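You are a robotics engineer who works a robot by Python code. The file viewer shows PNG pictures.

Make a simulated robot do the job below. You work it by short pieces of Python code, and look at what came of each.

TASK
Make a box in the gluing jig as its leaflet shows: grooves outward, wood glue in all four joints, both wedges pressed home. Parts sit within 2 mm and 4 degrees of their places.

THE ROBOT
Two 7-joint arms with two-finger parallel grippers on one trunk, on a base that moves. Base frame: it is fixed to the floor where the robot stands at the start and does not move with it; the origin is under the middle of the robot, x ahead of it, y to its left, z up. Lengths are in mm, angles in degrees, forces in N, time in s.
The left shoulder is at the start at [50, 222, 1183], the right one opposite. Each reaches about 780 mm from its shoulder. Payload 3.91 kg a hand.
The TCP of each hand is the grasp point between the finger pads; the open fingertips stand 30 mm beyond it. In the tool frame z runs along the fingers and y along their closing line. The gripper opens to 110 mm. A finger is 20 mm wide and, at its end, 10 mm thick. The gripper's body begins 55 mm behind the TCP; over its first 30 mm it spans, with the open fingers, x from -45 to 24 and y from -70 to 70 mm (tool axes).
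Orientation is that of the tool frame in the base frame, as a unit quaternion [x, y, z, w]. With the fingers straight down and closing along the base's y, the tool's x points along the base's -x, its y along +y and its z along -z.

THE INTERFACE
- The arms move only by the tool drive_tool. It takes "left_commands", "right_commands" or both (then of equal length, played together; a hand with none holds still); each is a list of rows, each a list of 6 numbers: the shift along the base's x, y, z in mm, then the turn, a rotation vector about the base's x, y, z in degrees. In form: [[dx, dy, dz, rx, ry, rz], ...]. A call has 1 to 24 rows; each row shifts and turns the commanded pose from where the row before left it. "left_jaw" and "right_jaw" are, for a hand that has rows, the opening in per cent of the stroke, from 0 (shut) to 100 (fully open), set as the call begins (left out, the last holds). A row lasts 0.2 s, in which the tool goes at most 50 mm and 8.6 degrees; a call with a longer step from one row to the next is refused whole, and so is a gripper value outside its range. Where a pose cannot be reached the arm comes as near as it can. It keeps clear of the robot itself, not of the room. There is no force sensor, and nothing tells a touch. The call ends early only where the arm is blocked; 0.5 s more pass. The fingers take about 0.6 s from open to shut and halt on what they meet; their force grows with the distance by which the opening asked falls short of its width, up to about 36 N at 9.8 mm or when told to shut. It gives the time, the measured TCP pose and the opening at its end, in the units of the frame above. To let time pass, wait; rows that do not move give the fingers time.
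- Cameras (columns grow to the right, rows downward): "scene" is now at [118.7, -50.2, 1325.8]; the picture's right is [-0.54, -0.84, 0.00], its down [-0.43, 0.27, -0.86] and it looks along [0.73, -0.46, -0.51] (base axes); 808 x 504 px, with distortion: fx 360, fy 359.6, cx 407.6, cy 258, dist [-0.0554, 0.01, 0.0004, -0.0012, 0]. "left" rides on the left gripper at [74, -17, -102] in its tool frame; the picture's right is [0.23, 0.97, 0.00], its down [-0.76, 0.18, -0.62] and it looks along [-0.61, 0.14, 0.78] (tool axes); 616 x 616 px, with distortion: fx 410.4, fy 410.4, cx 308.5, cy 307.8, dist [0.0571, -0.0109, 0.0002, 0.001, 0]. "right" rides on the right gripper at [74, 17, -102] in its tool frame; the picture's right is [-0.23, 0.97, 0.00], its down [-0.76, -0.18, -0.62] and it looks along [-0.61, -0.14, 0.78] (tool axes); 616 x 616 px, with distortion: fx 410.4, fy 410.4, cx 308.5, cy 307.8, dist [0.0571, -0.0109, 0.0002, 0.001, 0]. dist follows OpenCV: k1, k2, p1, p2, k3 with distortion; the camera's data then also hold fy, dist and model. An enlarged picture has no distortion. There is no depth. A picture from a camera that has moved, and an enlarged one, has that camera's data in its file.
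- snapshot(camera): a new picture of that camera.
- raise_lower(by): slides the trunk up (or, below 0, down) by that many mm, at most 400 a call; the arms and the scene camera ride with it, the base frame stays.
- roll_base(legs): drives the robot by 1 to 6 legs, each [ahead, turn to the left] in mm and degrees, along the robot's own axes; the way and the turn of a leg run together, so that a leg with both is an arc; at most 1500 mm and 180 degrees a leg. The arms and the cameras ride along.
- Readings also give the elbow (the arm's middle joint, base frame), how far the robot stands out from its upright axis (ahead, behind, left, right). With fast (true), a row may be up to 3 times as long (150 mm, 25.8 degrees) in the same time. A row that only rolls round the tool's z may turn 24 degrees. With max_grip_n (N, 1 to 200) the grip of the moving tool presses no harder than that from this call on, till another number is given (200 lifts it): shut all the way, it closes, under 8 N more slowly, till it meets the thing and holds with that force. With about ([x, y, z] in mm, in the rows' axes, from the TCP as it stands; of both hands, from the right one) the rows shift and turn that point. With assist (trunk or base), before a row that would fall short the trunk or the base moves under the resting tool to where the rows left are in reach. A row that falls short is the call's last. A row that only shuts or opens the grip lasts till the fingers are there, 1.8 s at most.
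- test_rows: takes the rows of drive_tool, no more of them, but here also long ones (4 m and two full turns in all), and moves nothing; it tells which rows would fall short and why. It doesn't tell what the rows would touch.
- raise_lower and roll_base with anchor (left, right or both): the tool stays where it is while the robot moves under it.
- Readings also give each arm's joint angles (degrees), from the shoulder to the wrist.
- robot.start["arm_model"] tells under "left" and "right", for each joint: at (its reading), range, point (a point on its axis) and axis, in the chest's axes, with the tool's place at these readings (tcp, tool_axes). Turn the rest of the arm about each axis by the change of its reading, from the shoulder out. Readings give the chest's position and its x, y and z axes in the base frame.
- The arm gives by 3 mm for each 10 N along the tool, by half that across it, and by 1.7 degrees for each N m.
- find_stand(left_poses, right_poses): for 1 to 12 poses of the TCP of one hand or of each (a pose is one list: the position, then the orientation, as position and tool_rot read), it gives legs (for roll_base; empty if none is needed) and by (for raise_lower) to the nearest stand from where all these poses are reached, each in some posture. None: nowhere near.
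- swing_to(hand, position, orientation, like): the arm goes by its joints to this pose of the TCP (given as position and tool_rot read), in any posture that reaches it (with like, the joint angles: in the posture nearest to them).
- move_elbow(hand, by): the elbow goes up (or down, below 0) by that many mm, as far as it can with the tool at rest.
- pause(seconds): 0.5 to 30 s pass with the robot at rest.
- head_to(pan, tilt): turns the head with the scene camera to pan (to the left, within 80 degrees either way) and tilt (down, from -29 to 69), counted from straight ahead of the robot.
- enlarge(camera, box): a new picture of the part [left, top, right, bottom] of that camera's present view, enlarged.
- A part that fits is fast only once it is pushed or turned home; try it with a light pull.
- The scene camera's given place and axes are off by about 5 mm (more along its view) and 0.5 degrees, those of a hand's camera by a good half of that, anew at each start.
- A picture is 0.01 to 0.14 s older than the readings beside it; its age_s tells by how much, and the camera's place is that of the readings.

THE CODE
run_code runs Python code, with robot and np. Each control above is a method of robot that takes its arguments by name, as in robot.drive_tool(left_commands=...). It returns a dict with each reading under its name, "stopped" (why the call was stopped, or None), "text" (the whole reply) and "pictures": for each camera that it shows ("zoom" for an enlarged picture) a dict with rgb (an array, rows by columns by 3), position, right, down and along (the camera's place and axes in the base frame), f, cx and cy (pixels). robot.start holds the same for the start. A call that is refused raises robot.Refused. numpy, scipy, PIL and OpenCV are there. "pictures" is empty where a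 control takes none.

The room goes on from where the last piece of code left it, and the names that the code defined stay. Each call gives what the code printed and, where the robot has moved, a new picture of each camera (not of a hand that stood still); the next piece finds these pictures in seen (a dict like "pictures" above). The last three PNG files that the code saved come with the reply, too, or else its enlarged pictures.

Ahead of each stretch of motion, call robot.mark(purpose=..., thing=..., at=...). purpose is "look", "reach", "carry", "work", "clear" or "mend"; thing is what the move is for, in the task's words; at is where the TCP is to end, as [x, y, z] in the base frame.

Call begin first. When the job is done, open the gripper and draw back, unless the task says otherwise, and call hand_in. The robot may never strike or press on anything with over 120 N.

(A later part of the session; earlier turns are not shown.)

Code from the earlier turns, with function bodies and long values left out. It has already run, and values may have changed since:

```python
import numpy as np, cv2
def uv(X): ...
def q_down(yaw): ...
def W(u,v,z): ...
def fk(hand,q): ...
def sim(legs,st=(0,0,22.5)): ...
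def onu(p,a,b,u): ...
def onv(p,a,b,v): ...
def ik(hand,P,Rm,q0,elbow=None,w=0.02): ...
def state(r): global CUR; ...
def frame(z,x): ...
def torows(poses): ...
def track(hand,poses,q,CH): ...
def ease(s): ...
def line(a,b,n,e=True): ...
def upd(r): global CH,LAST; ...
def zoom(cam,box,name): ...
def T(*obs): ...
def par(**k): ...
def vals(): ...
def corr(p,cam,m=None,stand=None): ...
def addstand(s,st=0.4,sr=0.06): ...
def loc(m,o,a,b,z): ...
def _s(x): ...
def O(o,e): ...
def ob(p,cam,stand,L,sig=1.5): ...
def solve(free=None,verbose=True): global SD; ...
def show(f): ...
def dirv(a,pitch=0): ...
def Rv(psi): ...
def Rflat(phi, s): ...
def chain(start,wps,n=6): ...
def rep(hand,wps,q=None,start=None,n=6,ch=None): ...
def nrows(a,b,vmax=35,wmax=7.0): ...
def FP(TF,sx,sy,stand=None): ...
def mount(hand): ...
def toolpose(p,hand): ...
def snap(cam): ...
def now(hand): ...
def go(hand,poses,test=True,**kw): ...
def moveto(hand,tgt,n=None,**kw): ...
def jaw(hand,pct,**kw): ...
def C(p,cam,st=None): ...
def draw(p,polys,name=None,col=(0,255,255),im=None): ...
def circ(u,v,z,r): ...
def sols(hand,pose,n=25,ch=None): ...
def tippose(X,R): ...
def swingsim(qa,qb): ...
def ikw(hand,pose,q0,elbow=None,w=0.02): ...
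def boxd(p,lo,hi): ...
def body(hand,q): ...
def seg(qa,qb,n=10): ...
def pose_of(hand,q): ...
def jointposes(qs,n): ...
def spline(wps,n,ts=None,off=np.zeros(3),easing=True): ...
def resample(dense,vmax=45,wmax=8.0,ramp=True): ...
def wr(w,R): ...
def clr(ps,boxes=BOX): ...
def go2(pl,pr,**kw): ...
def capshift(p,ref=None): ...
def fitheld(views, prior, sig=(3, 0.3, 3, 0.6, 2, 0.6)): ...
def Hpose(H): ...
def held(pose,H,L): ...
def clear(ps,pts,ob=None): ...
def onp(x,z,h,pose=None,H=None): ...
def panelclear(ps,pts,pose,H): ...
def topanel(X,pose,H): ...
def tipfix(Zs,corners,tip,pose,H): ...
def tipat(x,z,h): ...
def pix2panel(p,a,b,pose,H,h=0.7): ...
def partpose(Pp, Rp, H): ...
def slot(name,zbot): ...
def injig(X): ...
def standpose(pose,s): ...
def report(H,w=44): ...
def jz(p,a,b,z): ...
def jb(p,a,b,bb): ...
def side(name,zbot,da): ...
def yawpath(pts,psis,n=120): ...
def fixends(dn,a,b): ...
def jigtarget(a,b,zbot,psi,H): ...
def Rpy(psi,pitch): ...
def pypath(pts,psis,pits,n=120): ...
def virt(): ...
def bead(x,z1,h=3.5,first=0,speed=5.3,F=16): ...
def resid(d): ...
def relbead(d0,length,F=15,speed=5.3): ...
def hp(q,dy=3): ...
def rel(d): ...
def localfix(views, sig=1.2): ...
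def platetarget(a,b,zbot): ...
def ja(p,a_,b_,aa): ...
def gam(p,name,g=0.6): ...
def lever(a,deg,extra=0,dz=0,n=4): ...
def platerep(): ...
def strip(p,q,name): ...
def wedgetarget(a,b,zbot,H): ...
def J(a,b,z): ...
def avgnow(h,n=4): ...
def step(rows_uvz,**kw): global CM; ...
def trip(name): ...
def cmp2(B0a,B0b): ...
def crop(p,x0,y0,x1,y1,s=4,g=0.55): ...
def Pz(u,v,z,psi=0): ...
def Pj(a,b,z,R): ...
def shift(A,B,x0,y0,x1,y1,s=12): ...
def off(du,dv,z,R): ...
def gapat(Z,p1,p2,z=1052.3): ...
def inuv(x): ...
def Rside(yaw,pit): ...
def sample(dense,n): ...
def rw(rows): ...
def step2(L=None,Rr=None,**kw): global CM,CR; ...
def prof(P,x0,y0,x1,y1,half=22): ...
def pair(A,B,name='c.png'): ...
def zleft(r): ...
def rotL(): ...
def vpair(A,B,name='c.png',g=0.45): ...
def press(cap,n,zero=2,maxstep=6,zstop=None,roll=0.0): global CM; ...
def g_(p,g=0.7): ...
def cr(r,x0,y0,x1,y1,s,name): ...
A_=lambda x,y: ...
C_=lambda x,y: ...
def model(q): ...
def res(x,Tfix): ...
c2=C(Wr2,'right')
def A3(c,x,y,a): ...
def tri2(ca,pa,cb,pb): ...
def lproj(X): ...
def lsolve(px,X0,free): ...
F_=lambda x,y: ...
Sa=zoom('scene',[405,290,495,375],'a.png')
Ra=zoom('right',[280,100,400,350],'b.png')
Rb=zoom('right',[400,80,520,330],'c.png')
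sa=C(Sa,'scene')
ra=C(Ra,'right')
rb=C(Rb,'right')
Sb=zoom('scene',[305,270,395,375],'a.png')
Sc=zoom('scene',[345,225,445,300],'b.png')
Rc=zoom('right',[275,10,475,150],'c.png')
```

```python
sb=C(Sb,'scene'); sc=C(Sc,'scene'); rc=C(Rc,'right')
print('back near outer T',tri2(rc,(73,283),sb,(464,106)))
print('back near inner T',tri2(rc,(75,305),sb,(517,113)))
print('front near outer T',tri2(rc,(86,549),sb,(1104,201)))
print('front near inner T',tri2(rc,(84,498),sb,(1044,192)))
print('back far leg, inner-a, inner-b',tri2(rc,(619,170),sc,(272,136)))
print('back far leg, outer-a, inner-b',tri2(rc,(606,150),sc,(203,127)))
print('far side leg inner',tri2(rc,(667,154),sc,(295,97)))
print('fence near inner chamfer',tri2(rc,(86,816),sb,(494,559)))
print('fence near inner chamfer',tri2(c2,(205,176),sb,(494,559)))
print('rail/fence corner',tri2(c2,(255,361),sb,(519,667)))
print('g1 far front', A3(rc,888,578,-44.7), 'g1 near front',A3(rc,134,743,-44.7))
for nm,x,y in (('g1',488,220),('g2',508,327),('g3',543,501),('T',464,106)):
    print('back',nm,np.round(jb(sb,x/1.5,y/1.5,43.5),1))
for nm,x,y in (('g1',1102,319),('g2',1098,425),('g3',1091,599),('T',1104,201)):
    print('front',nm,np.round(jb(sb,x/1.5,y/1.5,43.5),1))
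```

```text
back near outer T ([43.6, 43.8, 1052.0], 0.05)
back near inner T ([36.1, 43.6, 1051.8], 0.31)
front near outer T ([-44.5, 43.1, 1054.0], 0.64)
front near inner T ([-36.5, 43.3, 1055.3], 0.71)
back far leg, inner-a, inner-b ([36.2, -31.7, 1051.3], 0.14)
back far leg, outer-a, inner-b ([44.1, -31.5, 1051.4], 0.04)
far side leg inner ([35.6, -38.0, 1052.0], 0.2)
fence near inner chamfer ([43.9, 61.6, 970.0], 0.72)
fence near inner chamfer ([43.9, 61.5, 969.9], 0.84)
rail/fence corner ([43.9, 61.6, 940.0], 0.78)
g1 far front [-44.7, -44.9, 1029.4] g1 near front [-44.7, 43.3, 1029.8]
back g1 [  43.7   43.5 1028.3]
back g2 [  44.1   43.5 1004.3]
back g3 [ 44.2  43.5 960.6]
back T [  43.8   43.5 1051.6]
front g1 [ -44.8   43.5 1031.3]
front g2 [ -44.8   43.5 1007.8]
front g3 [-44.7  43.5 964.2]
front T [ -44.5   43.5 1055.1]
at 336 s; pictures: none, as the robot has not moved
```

```python
Sd=zoom('scene',[325,280,375,365],'a.png'); gam(Sd,'a.png',0.6)
Se=zoom('scene',[385,290,435,375],'b.png'); gam(Se,'b.png',0.5)
for nm,pts in (('g1',((488,220),(601,232),(959,297),(1102,319))),('g2',((508,327),(619,340),(962,405),(1098,425))),('g3',((543,501),(647,515),(965,578),(1091,599))),
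               ('T',((464,106),(517,113),(521,104),(556,110),(999,188),(1040,193),(1044,192),(1104,201))),('mid',((622,176),(943,234))),('rail',((563,577),(800,625),(1040,678)))):
    print(nm,[np.round(jb(sb,x/1.5,y/1.5,43.5),1)[[0,2]].tolist() for x,y in pts])
```

```text
g1 [[43.7, 1028.3], [26.7, 1030.2], [-24.9, 1030.4], [-44.8, 1031.3]]
g2 [[44.1, 1004.3], [26.6, 1006.3], [-25.0, 1006.4], [-44.8, 1007.8]]
g3 [[44.2, 960.6], [26.6, 962.6], [-24.9, 963.0], [-44.7, 964.2]]
T [[43.8, 1051.6], [36.1, 1052.0], [35.3, 1054.0], [30.3, 1054.0], [-30.6, 1054.0], [-36.1, 1054.5], [-36.6, 1054.8], [-44.5, 1055.1]]
mid [[22.2, 1043.0], [-22.9, 1042.9]]
rail [[43.5, 939.6], [2.8, 940.0], [-37.0, 939.1]]
at 336 s; pictures: a.png, b.png
```

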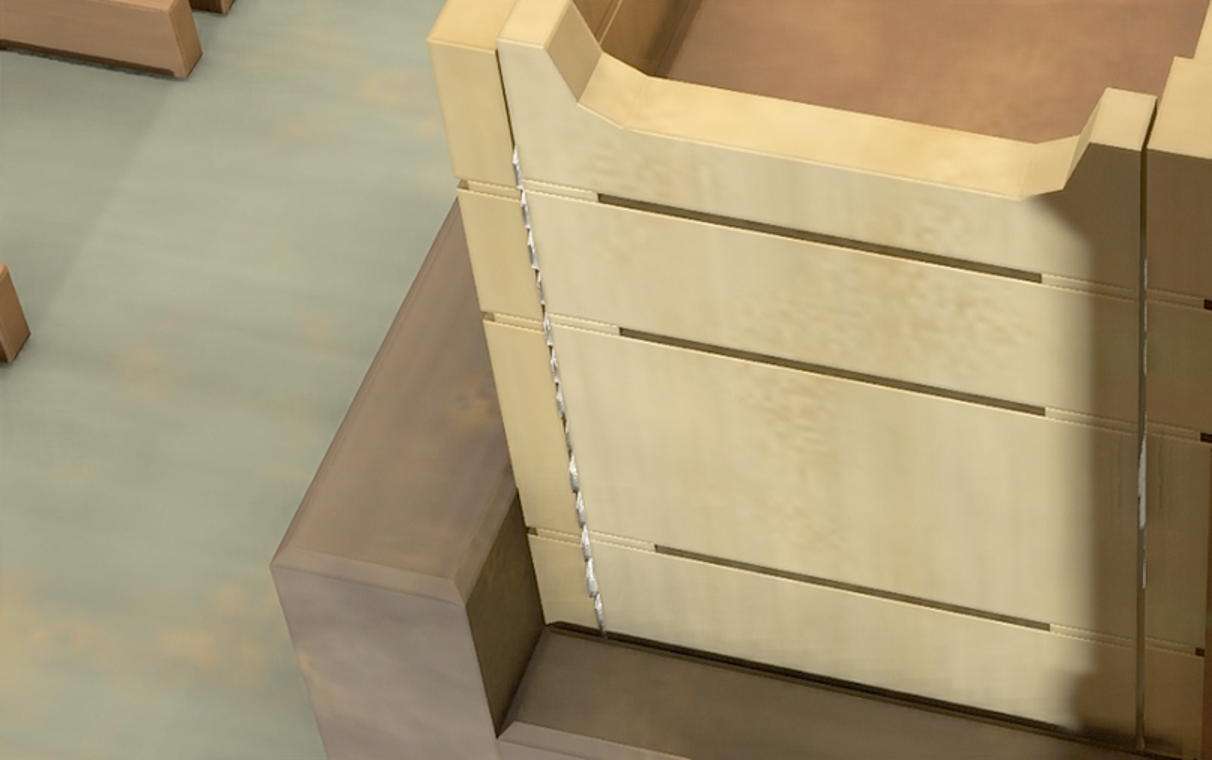

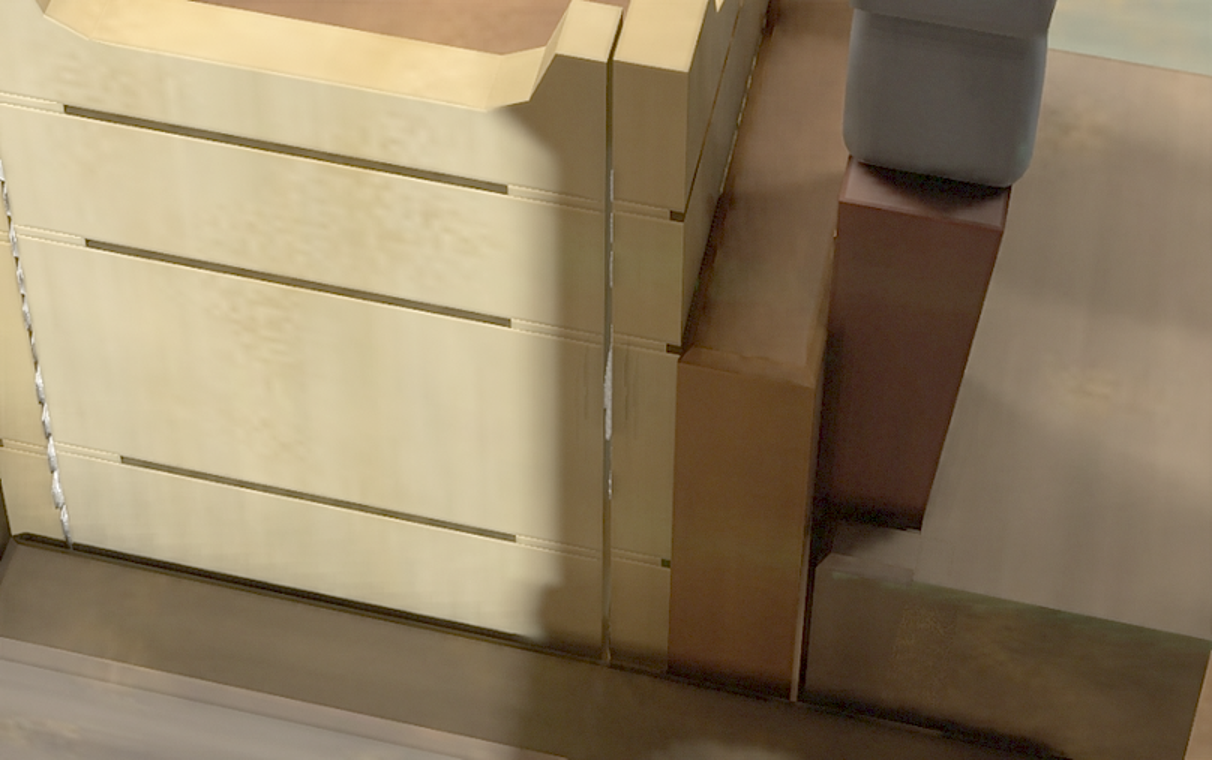

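```python
robot.mark(purpose='reach',thing='front panel',at=[float(x) for x in loc(vals(),'J',-40.6,0,1081)])
step2([[0,0.8,10],[0,0.8,13],[0,0.6,14]],None)
step2([[3,0,7],[9,0,4],[11,0,0],[6.8,0,-1.5]],None,left_jaw=0)
print(rotL())
```

```text
stopped None t 337.6
  left [ -71.4   -0.9 1070.6] defl [-1.  -1.1 -1. ] w 37.9
  right [-167.5   37.  1058. ] defl [ 0.4 -0.  -0.3] w 33.0
stopped None t 338.7
  left [ -42.2   -0.1 1079.3] defl [-1.6 -0.2 -1.9] w 0.0
  right [-167.3   36.9 1057.7] defl [ 0.6 -0.  -0.6] w 33.0
[0.2  0.1  0.24]
at 339 s; pictures: scene, left
```

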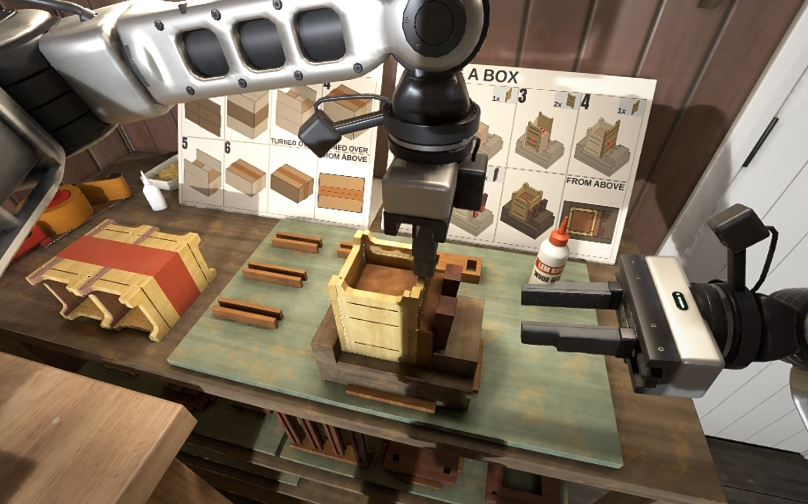

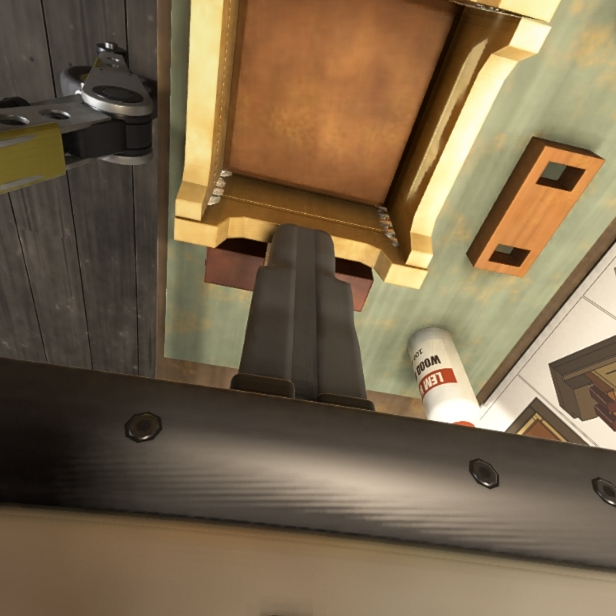

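```python
Sa2=zoom('scene',[405,290,495,375],'a.png'); gam(Sa2,'a.png',0.5)
Ra2=zoom('right',[280,100,400,350],'b.png'); gam(Ra2,'b.png',0.5)
Rb2=zoom('right',[400,80,520,330],'c.png'); gam(Rb2,'c.png',0.5)
```

```text
at 339 s; pictures: a.png, b.png, c.png
```

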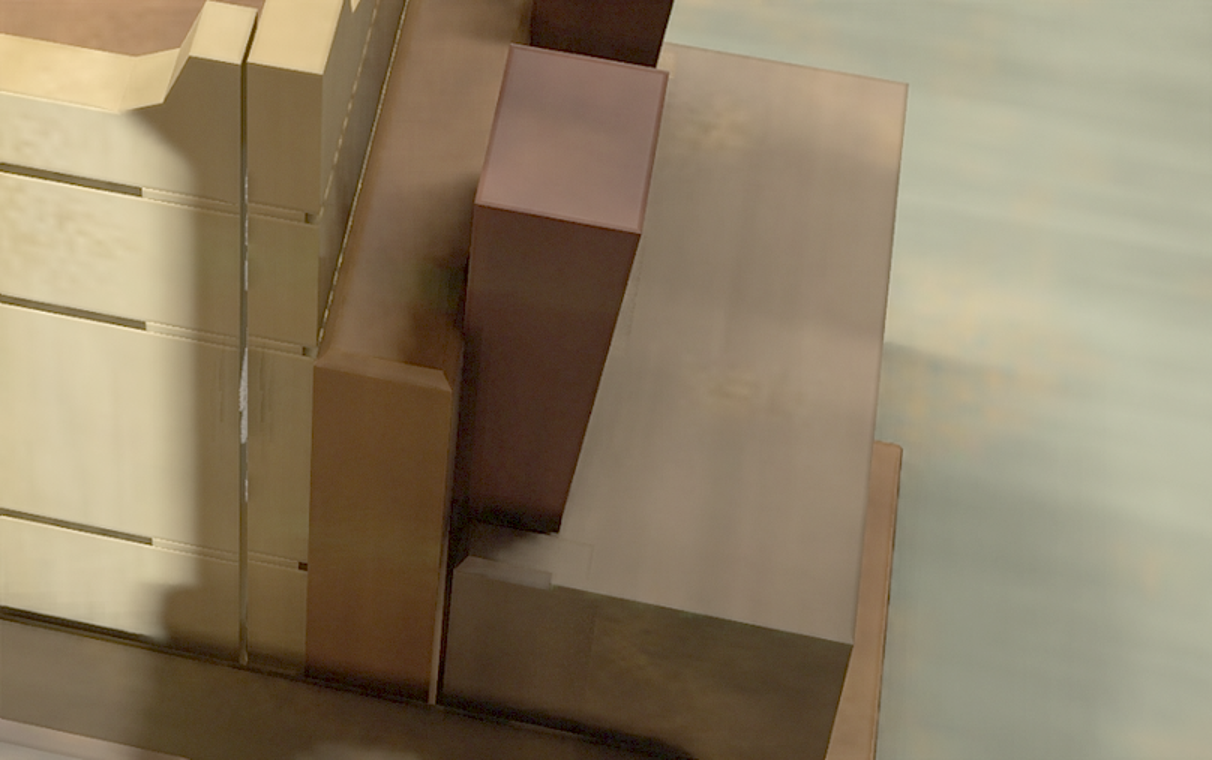

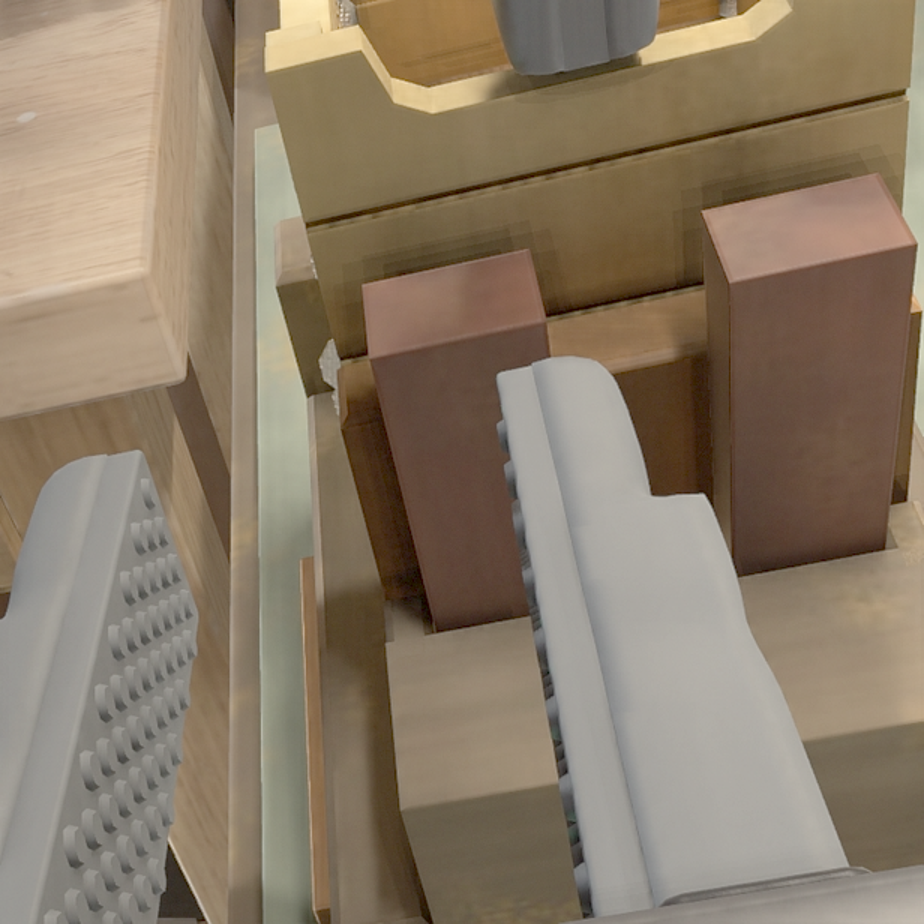

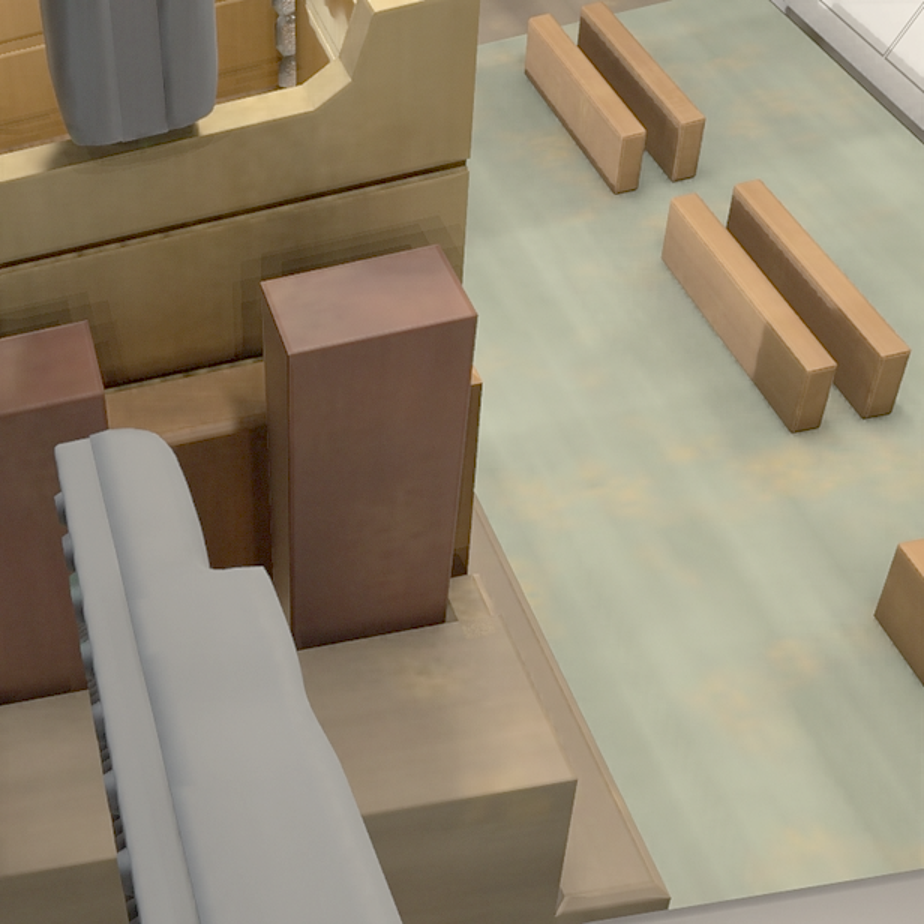

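```python
Sb2=zoom('scene',[305,270,395,375],'a.png'); gam(Sb2,'a.png',0.6)
Rc2=zoom('right',[275,0,485,150],'b.png'); gam(Rc2,'b.png',0.9)
La2=zoom('left',[160,130,450,320],'c.png'); gam(La2,'c.png',0.9)
Sc2=robot.enlarge(camera='scene',box=[345,225,445,300])['pictures']['zoom']
L3=robot.enlarge(camera='scene',box=[498,178,556,238])['pictures']['zoom']
```

```text
at 339 s; pictures: a.png, b.png, c.png
```

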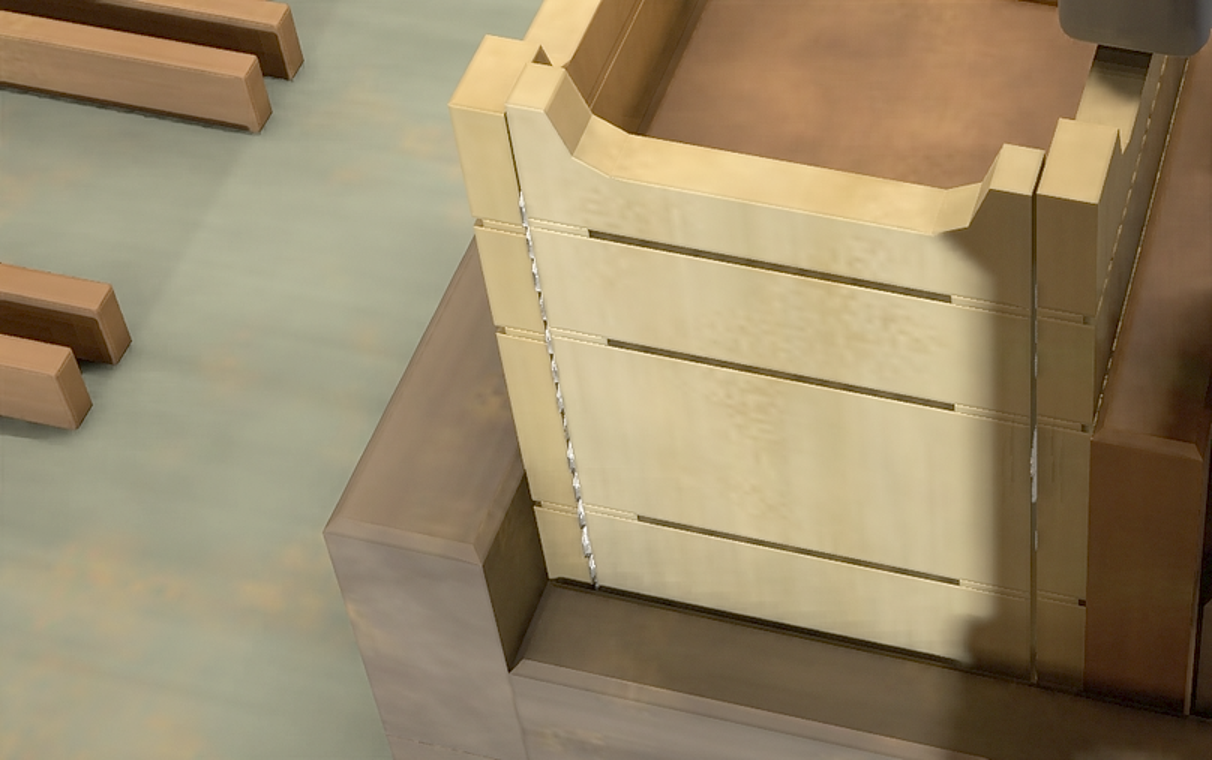

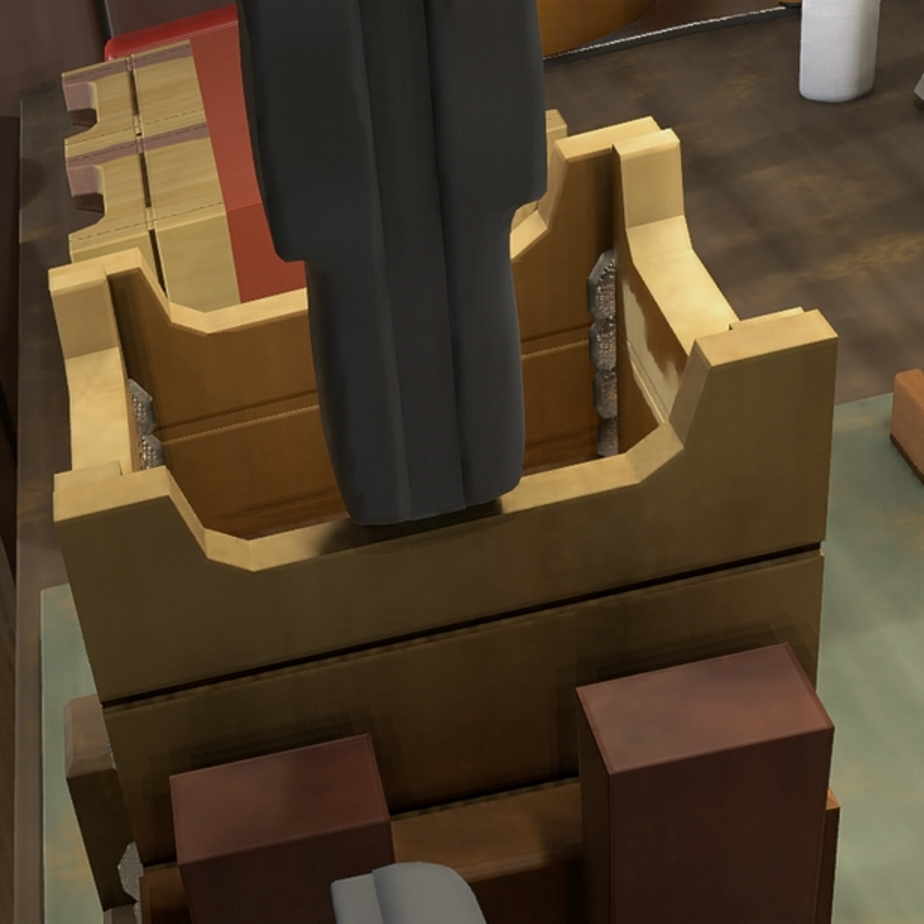

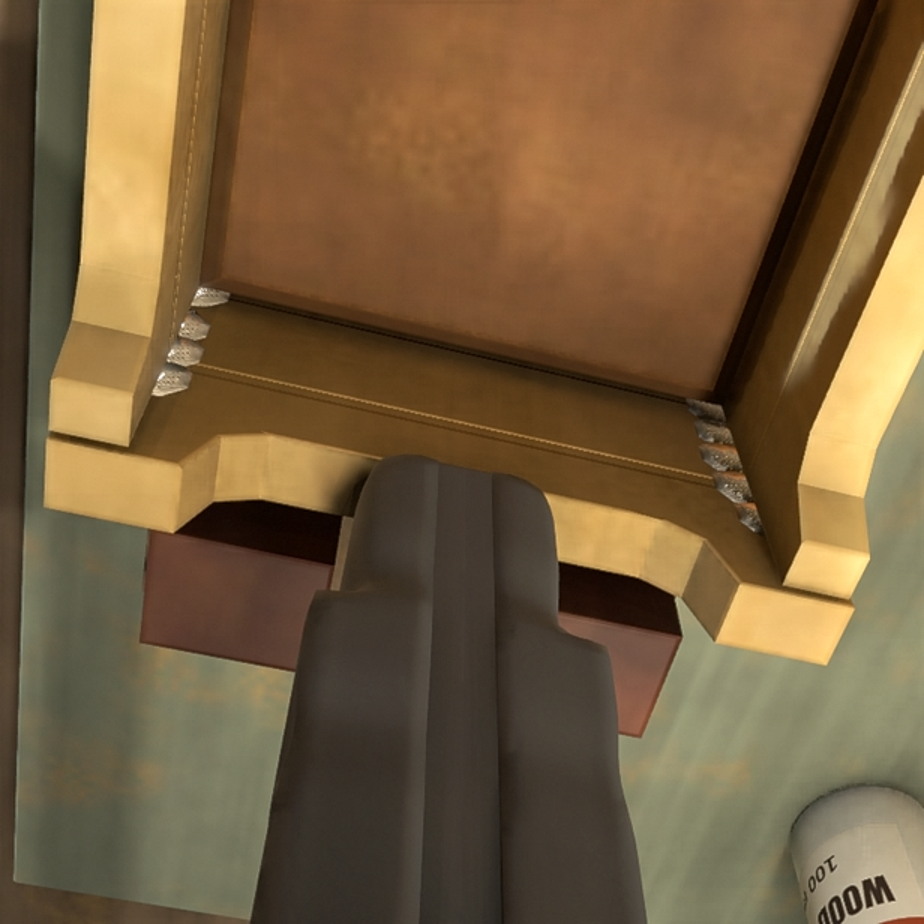

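```python
sa2=C(Sa2,'scene'); ra2=C(Ra2,'right'); rb2=C(Rb2,'right'); sb2=C(Sb2,'scene'); rc2=C(Rc2,'right'); la2=C(La2,'left'); sc2=C(Sc2,'scene')
for nm,c,p,q in (('block near rear',ra2,(403,812),(852,644)),('block far rear',rb2,(577,781),(908,84)),
   ('tooth near rear',ra2,(386,644),(552,587)),
   ('T outer',ra2,(266,72),(323,74)),('g1',ra2,(307,226),(319,218)),
   ('plate chamfer',ra2,(342,430),(451,391)),('W2 back near',ra2,(371,359),(640,235)),('W2 front near',ra2,(362,285),(475,203)),('W2 back far',ra2,(547,321),(669,71)),('W2 front far',ra2,(528,250),(511,44))):
    print(nm,tri2(c,p,sa2,q))
print('back near outer T',tri2(rc2,(49,270),sb2,(449,105)))
print('back near outer T inner-b',tri2(rc2,(138,247),sb2,(487,35)))
print('side near inner-b T back',tri2(rc2,(104,268),sb2,(529,62)))
print('front near outer T',tri2(rc2,(55,521),sb2,(1098,205)),tri2(rc2,(55,521),la2,(44,506)))
print('front near leg inner-b',tri2(rc2,(168,495),sb2,(1118,128)),tri2(rc2,(168,495),la2,(175,532)))
print('front far outer T',tri2(rc2,(837,338),la2,(827,665)))
print('front far leg inner-b',tri2(rc2,(709,366),la2,(716,641)))
print('near side front end inner',tri2(rc2,(120,461),la2,(132,392)),tri2(rc2,(120,461),sb2,(1003,144)))
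print('far side front end outer',tri2(rc2,(801,307),la2,(869,555)))
print('fence chamfer',tri2(ra2,(277,286),sb2,(483,564)))
print('W1',A3(rb2,290,355,-79),A3(rb2,477,316,-79),'W2',A3(ra2,371,359,-79),A3(ra2,547,321,-79))
gam(Sc2,'a.png',0.6); gam(L3,'b.png',0.6)
```

```text
block near rear ([-110.6, 43.4, 969.3], 1.59)
block far rear ([-110.6, -46.1, 969.0], 1.53)
tooth near rear ([-74.8, 43.8, 969.6], 1.2)
T outer ([-44.5, 42.6, 1053.0], 1.16)
g1 ([-44.6, 42.4, 1029.1], 1.13)
plate chamfer ([-60.7, 43.2, 1003.4], 1.43)
W2 back near ([-78.9, 35.0, 1026.9], 1.15)
W2 front near ([-60.7, 35.1, 1027.3], 1.3)
W2 back far ([-79.0, 10.9, 1027.1], 1.2)
W2 front far ([-60.7, 11.1, 1027.1], 1.35)
back near outer T ([44.3, 43.2, 1050.5], 1.01)
back near outer T inner-b ([44.3, 29.6, 1050.5], 1.0)
side near inner-b T back ([36.0, 34.6, 1051.8], 1.35)
front near outer T ([-44.5, 42.7, 1052.9], 0.96) ([-45.9, 43.0, 1052.9], 0.06)
front near leg inner-b ([-44.3, 29.2, 1052.8], 1.2) ([-45.9, 29.4, 1052.8], 0.48)
front far outer T ([-45.7, -46.0, 1052.7], 1.13)
front far leg inner-b ([-45.5, -32.2, 1052.9], 1.09)
near side front end inner ([-31.2, 35.0, 1051.7], 0.08) ([-30.1, 34.6, 1051.9], 1.2)
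far side front end outer ([-31.7, -45.7, 1050.9], 0.72)
fence chamfer ([44.4, 60.9, 968.0], 1.3)
W1 [-79.0, -13.0, 1026.1] [-79.0, -37.0, 1026.0] W2 [-79.0, 35.6, 1026.2] [-79.0, 11.4, 1026.3]
at 339 s; pictures: a.png, b.png
```

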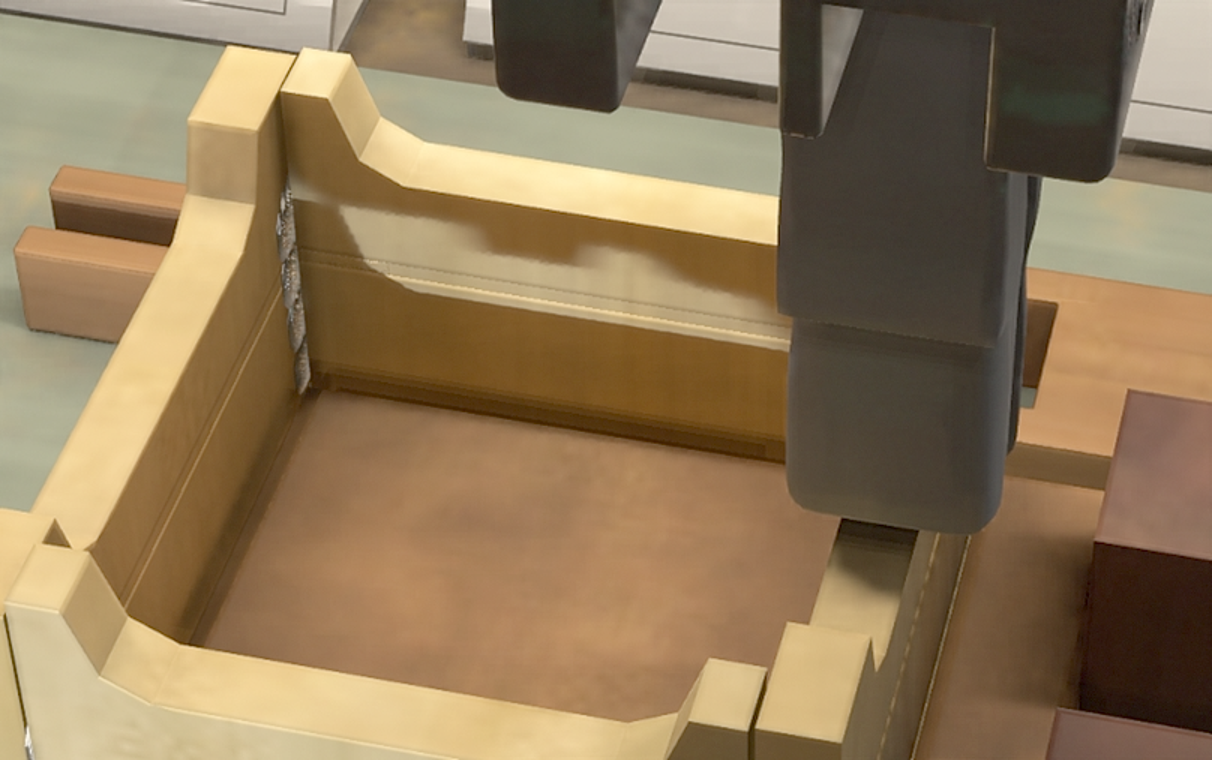

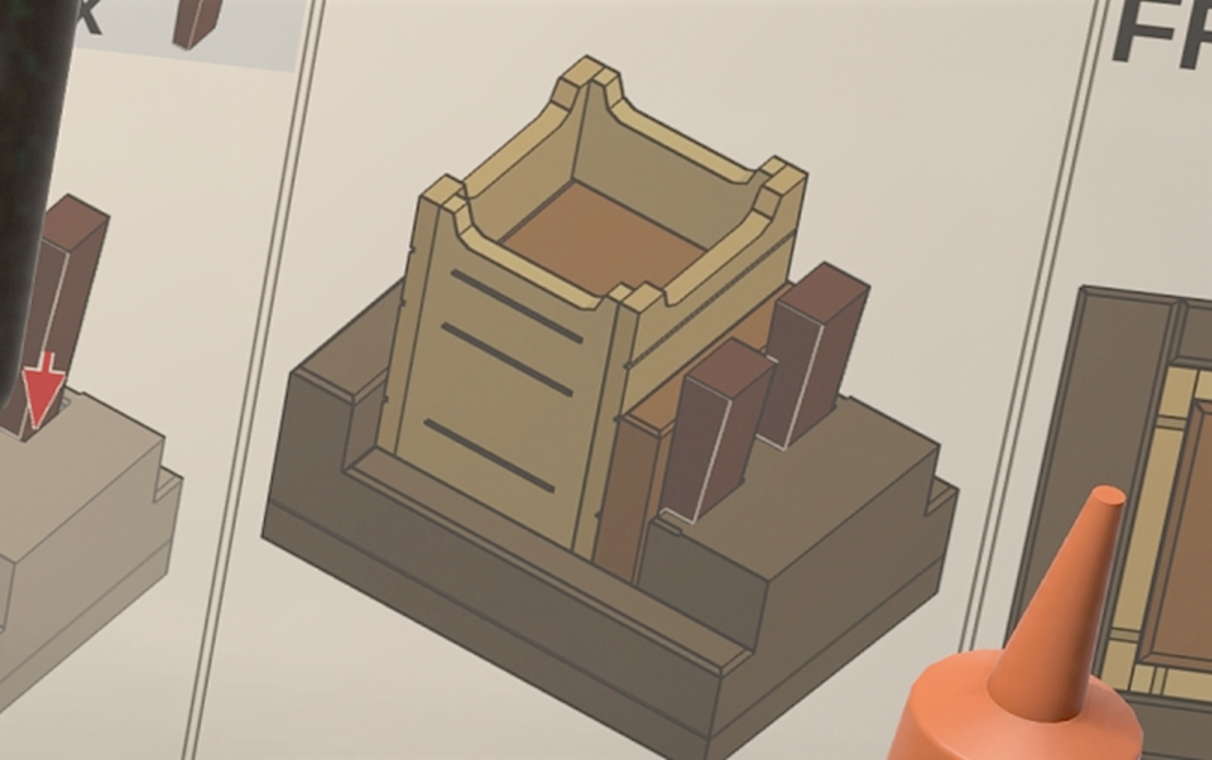

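```python
robot.mark(purpose='mend',thing='front panel',at=[float(x) for x in loc(vals(),'J',-41,0,1071)])
step2([[0,0,-6],[0,-0.2,-6],[0,-0.5,-6],[0,-0.5,-6],[0,-0.5,-5],[0,-0.4,-4],[0,0,0],[0,0,0]],None)
print(injig(now('left')[0]),rotL())
Sa3=zoom('scene',[405,290,495,375],'a.png'); gam(Sa3,'a.png',0.5)
Sb3=zoom('scene',[305,270,395,375],'b.png'); gam(Sb3,'b.png',0.6)
Rc3=zoom('right',[275,0,485,150],'c.png'); gam(Rc3,'c.png',0.9)
```

```text
stopped None t 340.4
  left [ -42.1    0.1 1072.8] defl [-1.5  2.1 24.6] w 0.0
  right [-168.4   39.2 1058.6] defl [-0.5  2.2  0.3] w 33.0
[ -40.78   -0.63 1072.94] [-0.56  0.59  0.23]
at 340 s; pictures: scene, right, left, a.png, b.png, c.png
```

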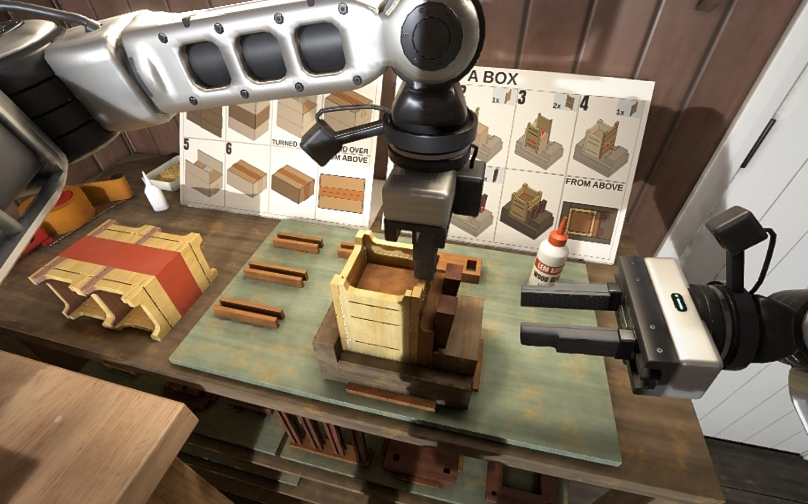

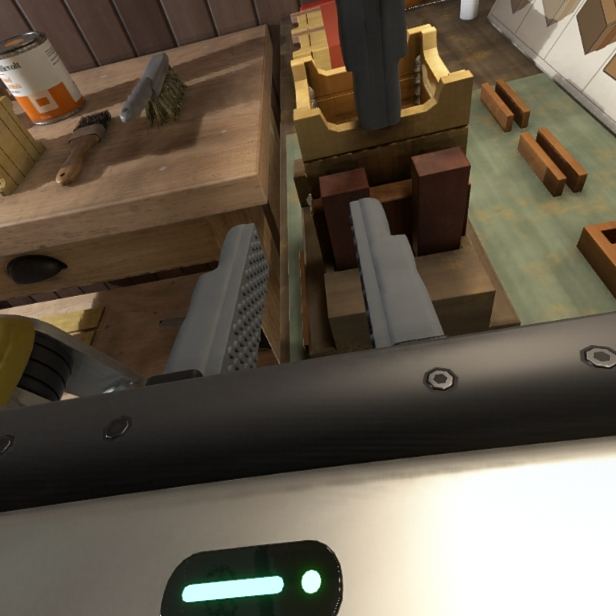

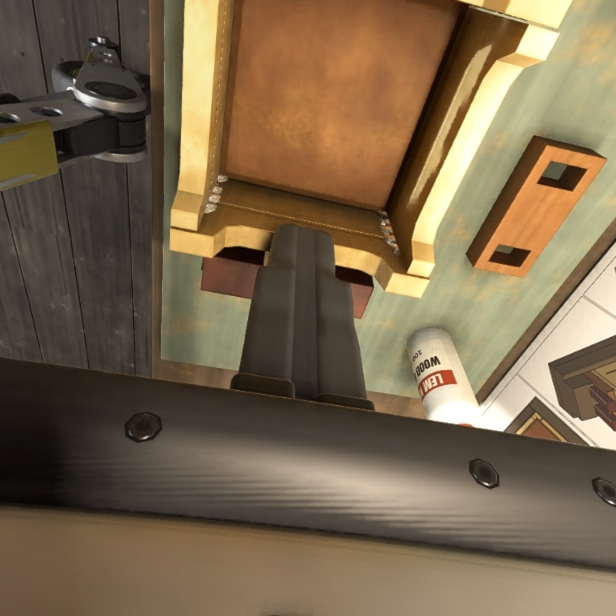

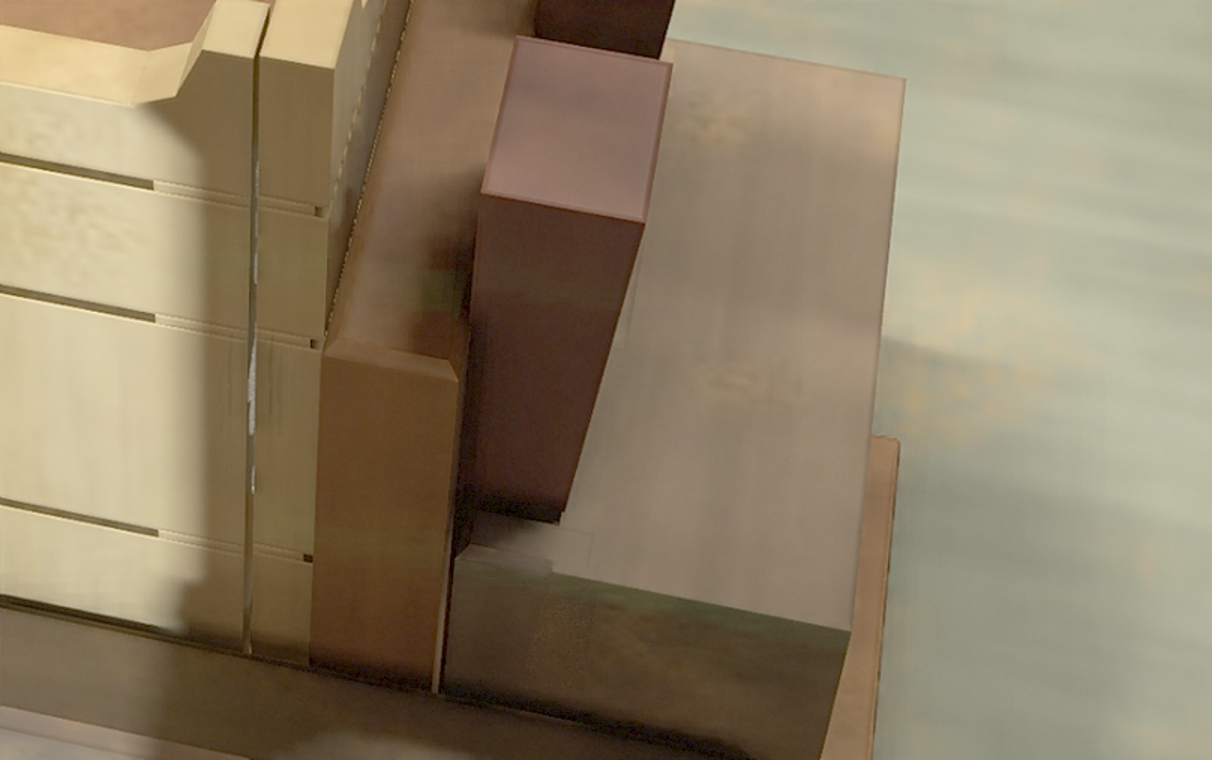

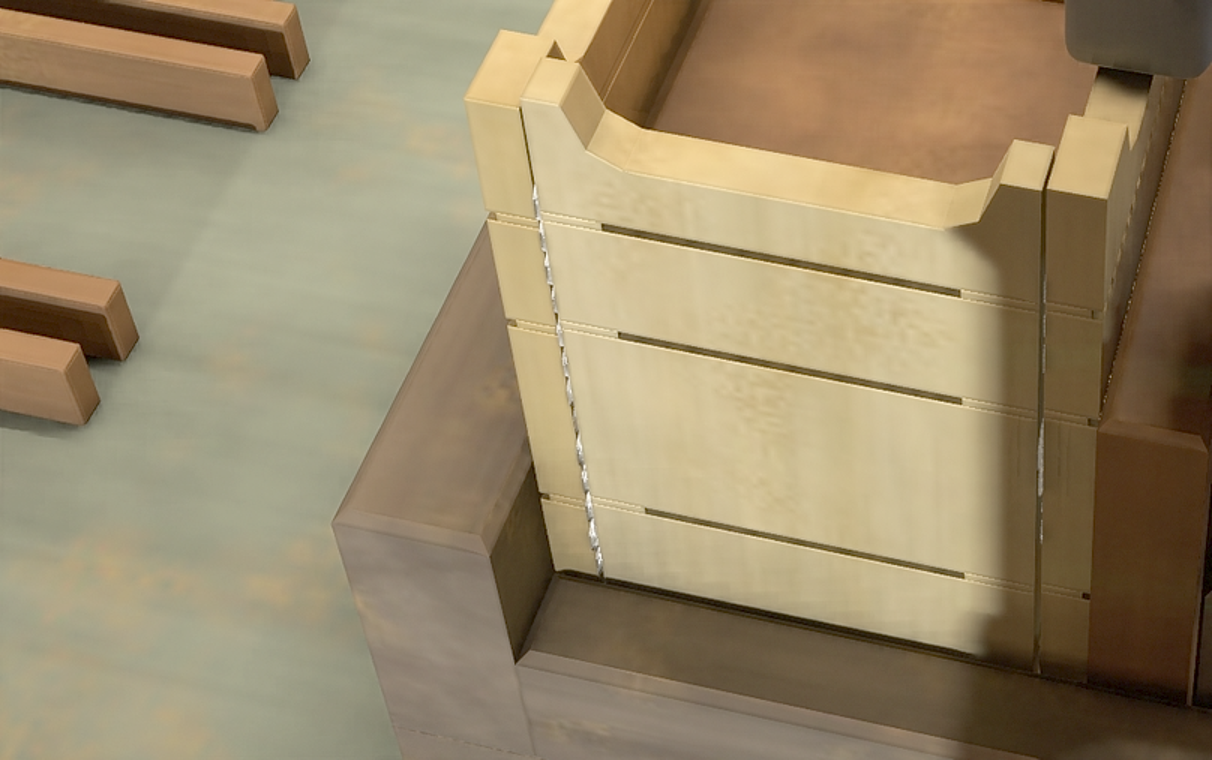

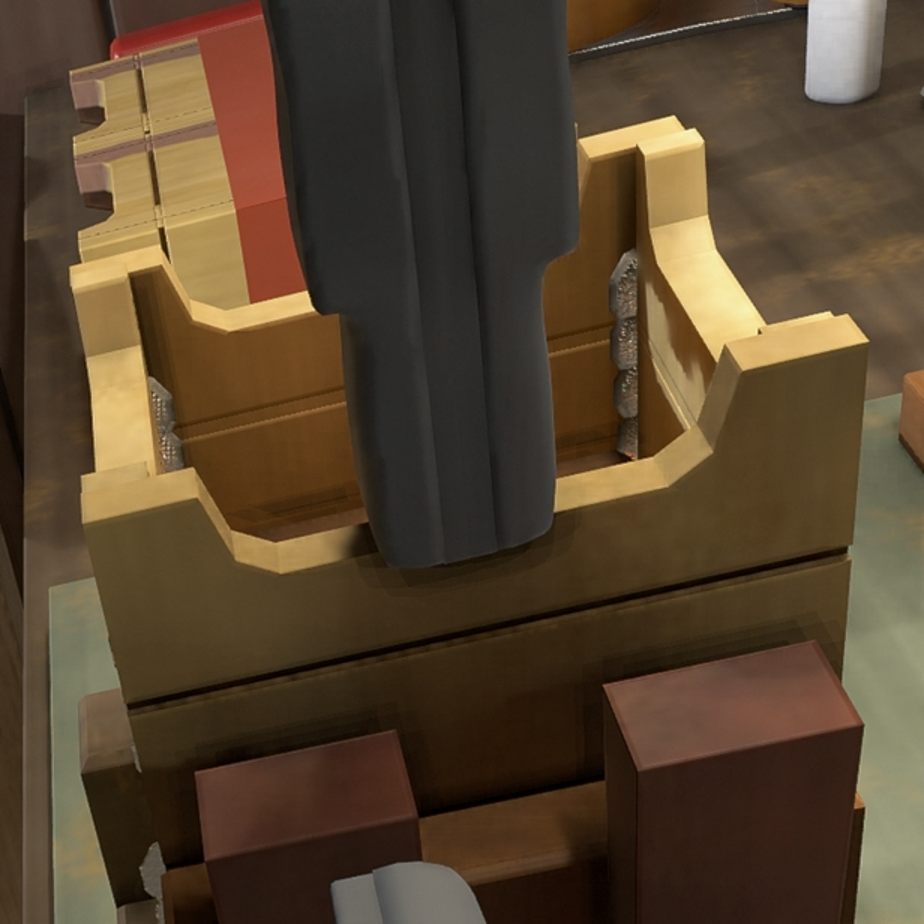

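```python
robot.pause(seconds=3)
print(injig(now('left')[0]),rotL())
Sa4=zoom('scene',[405,290,495,375],'a.png'); gam(Sa4,'a.png',0.5)
Rc4=zoom('right',[275,0,485,150],'c.png'); gam(Rc4,'c.png',0.9)
```

```text
[ -41.05   -0.63 1072.7 ] [-0.55  0.56  0.23]
at 343 s; pictures: scene, a.png, c.png
```

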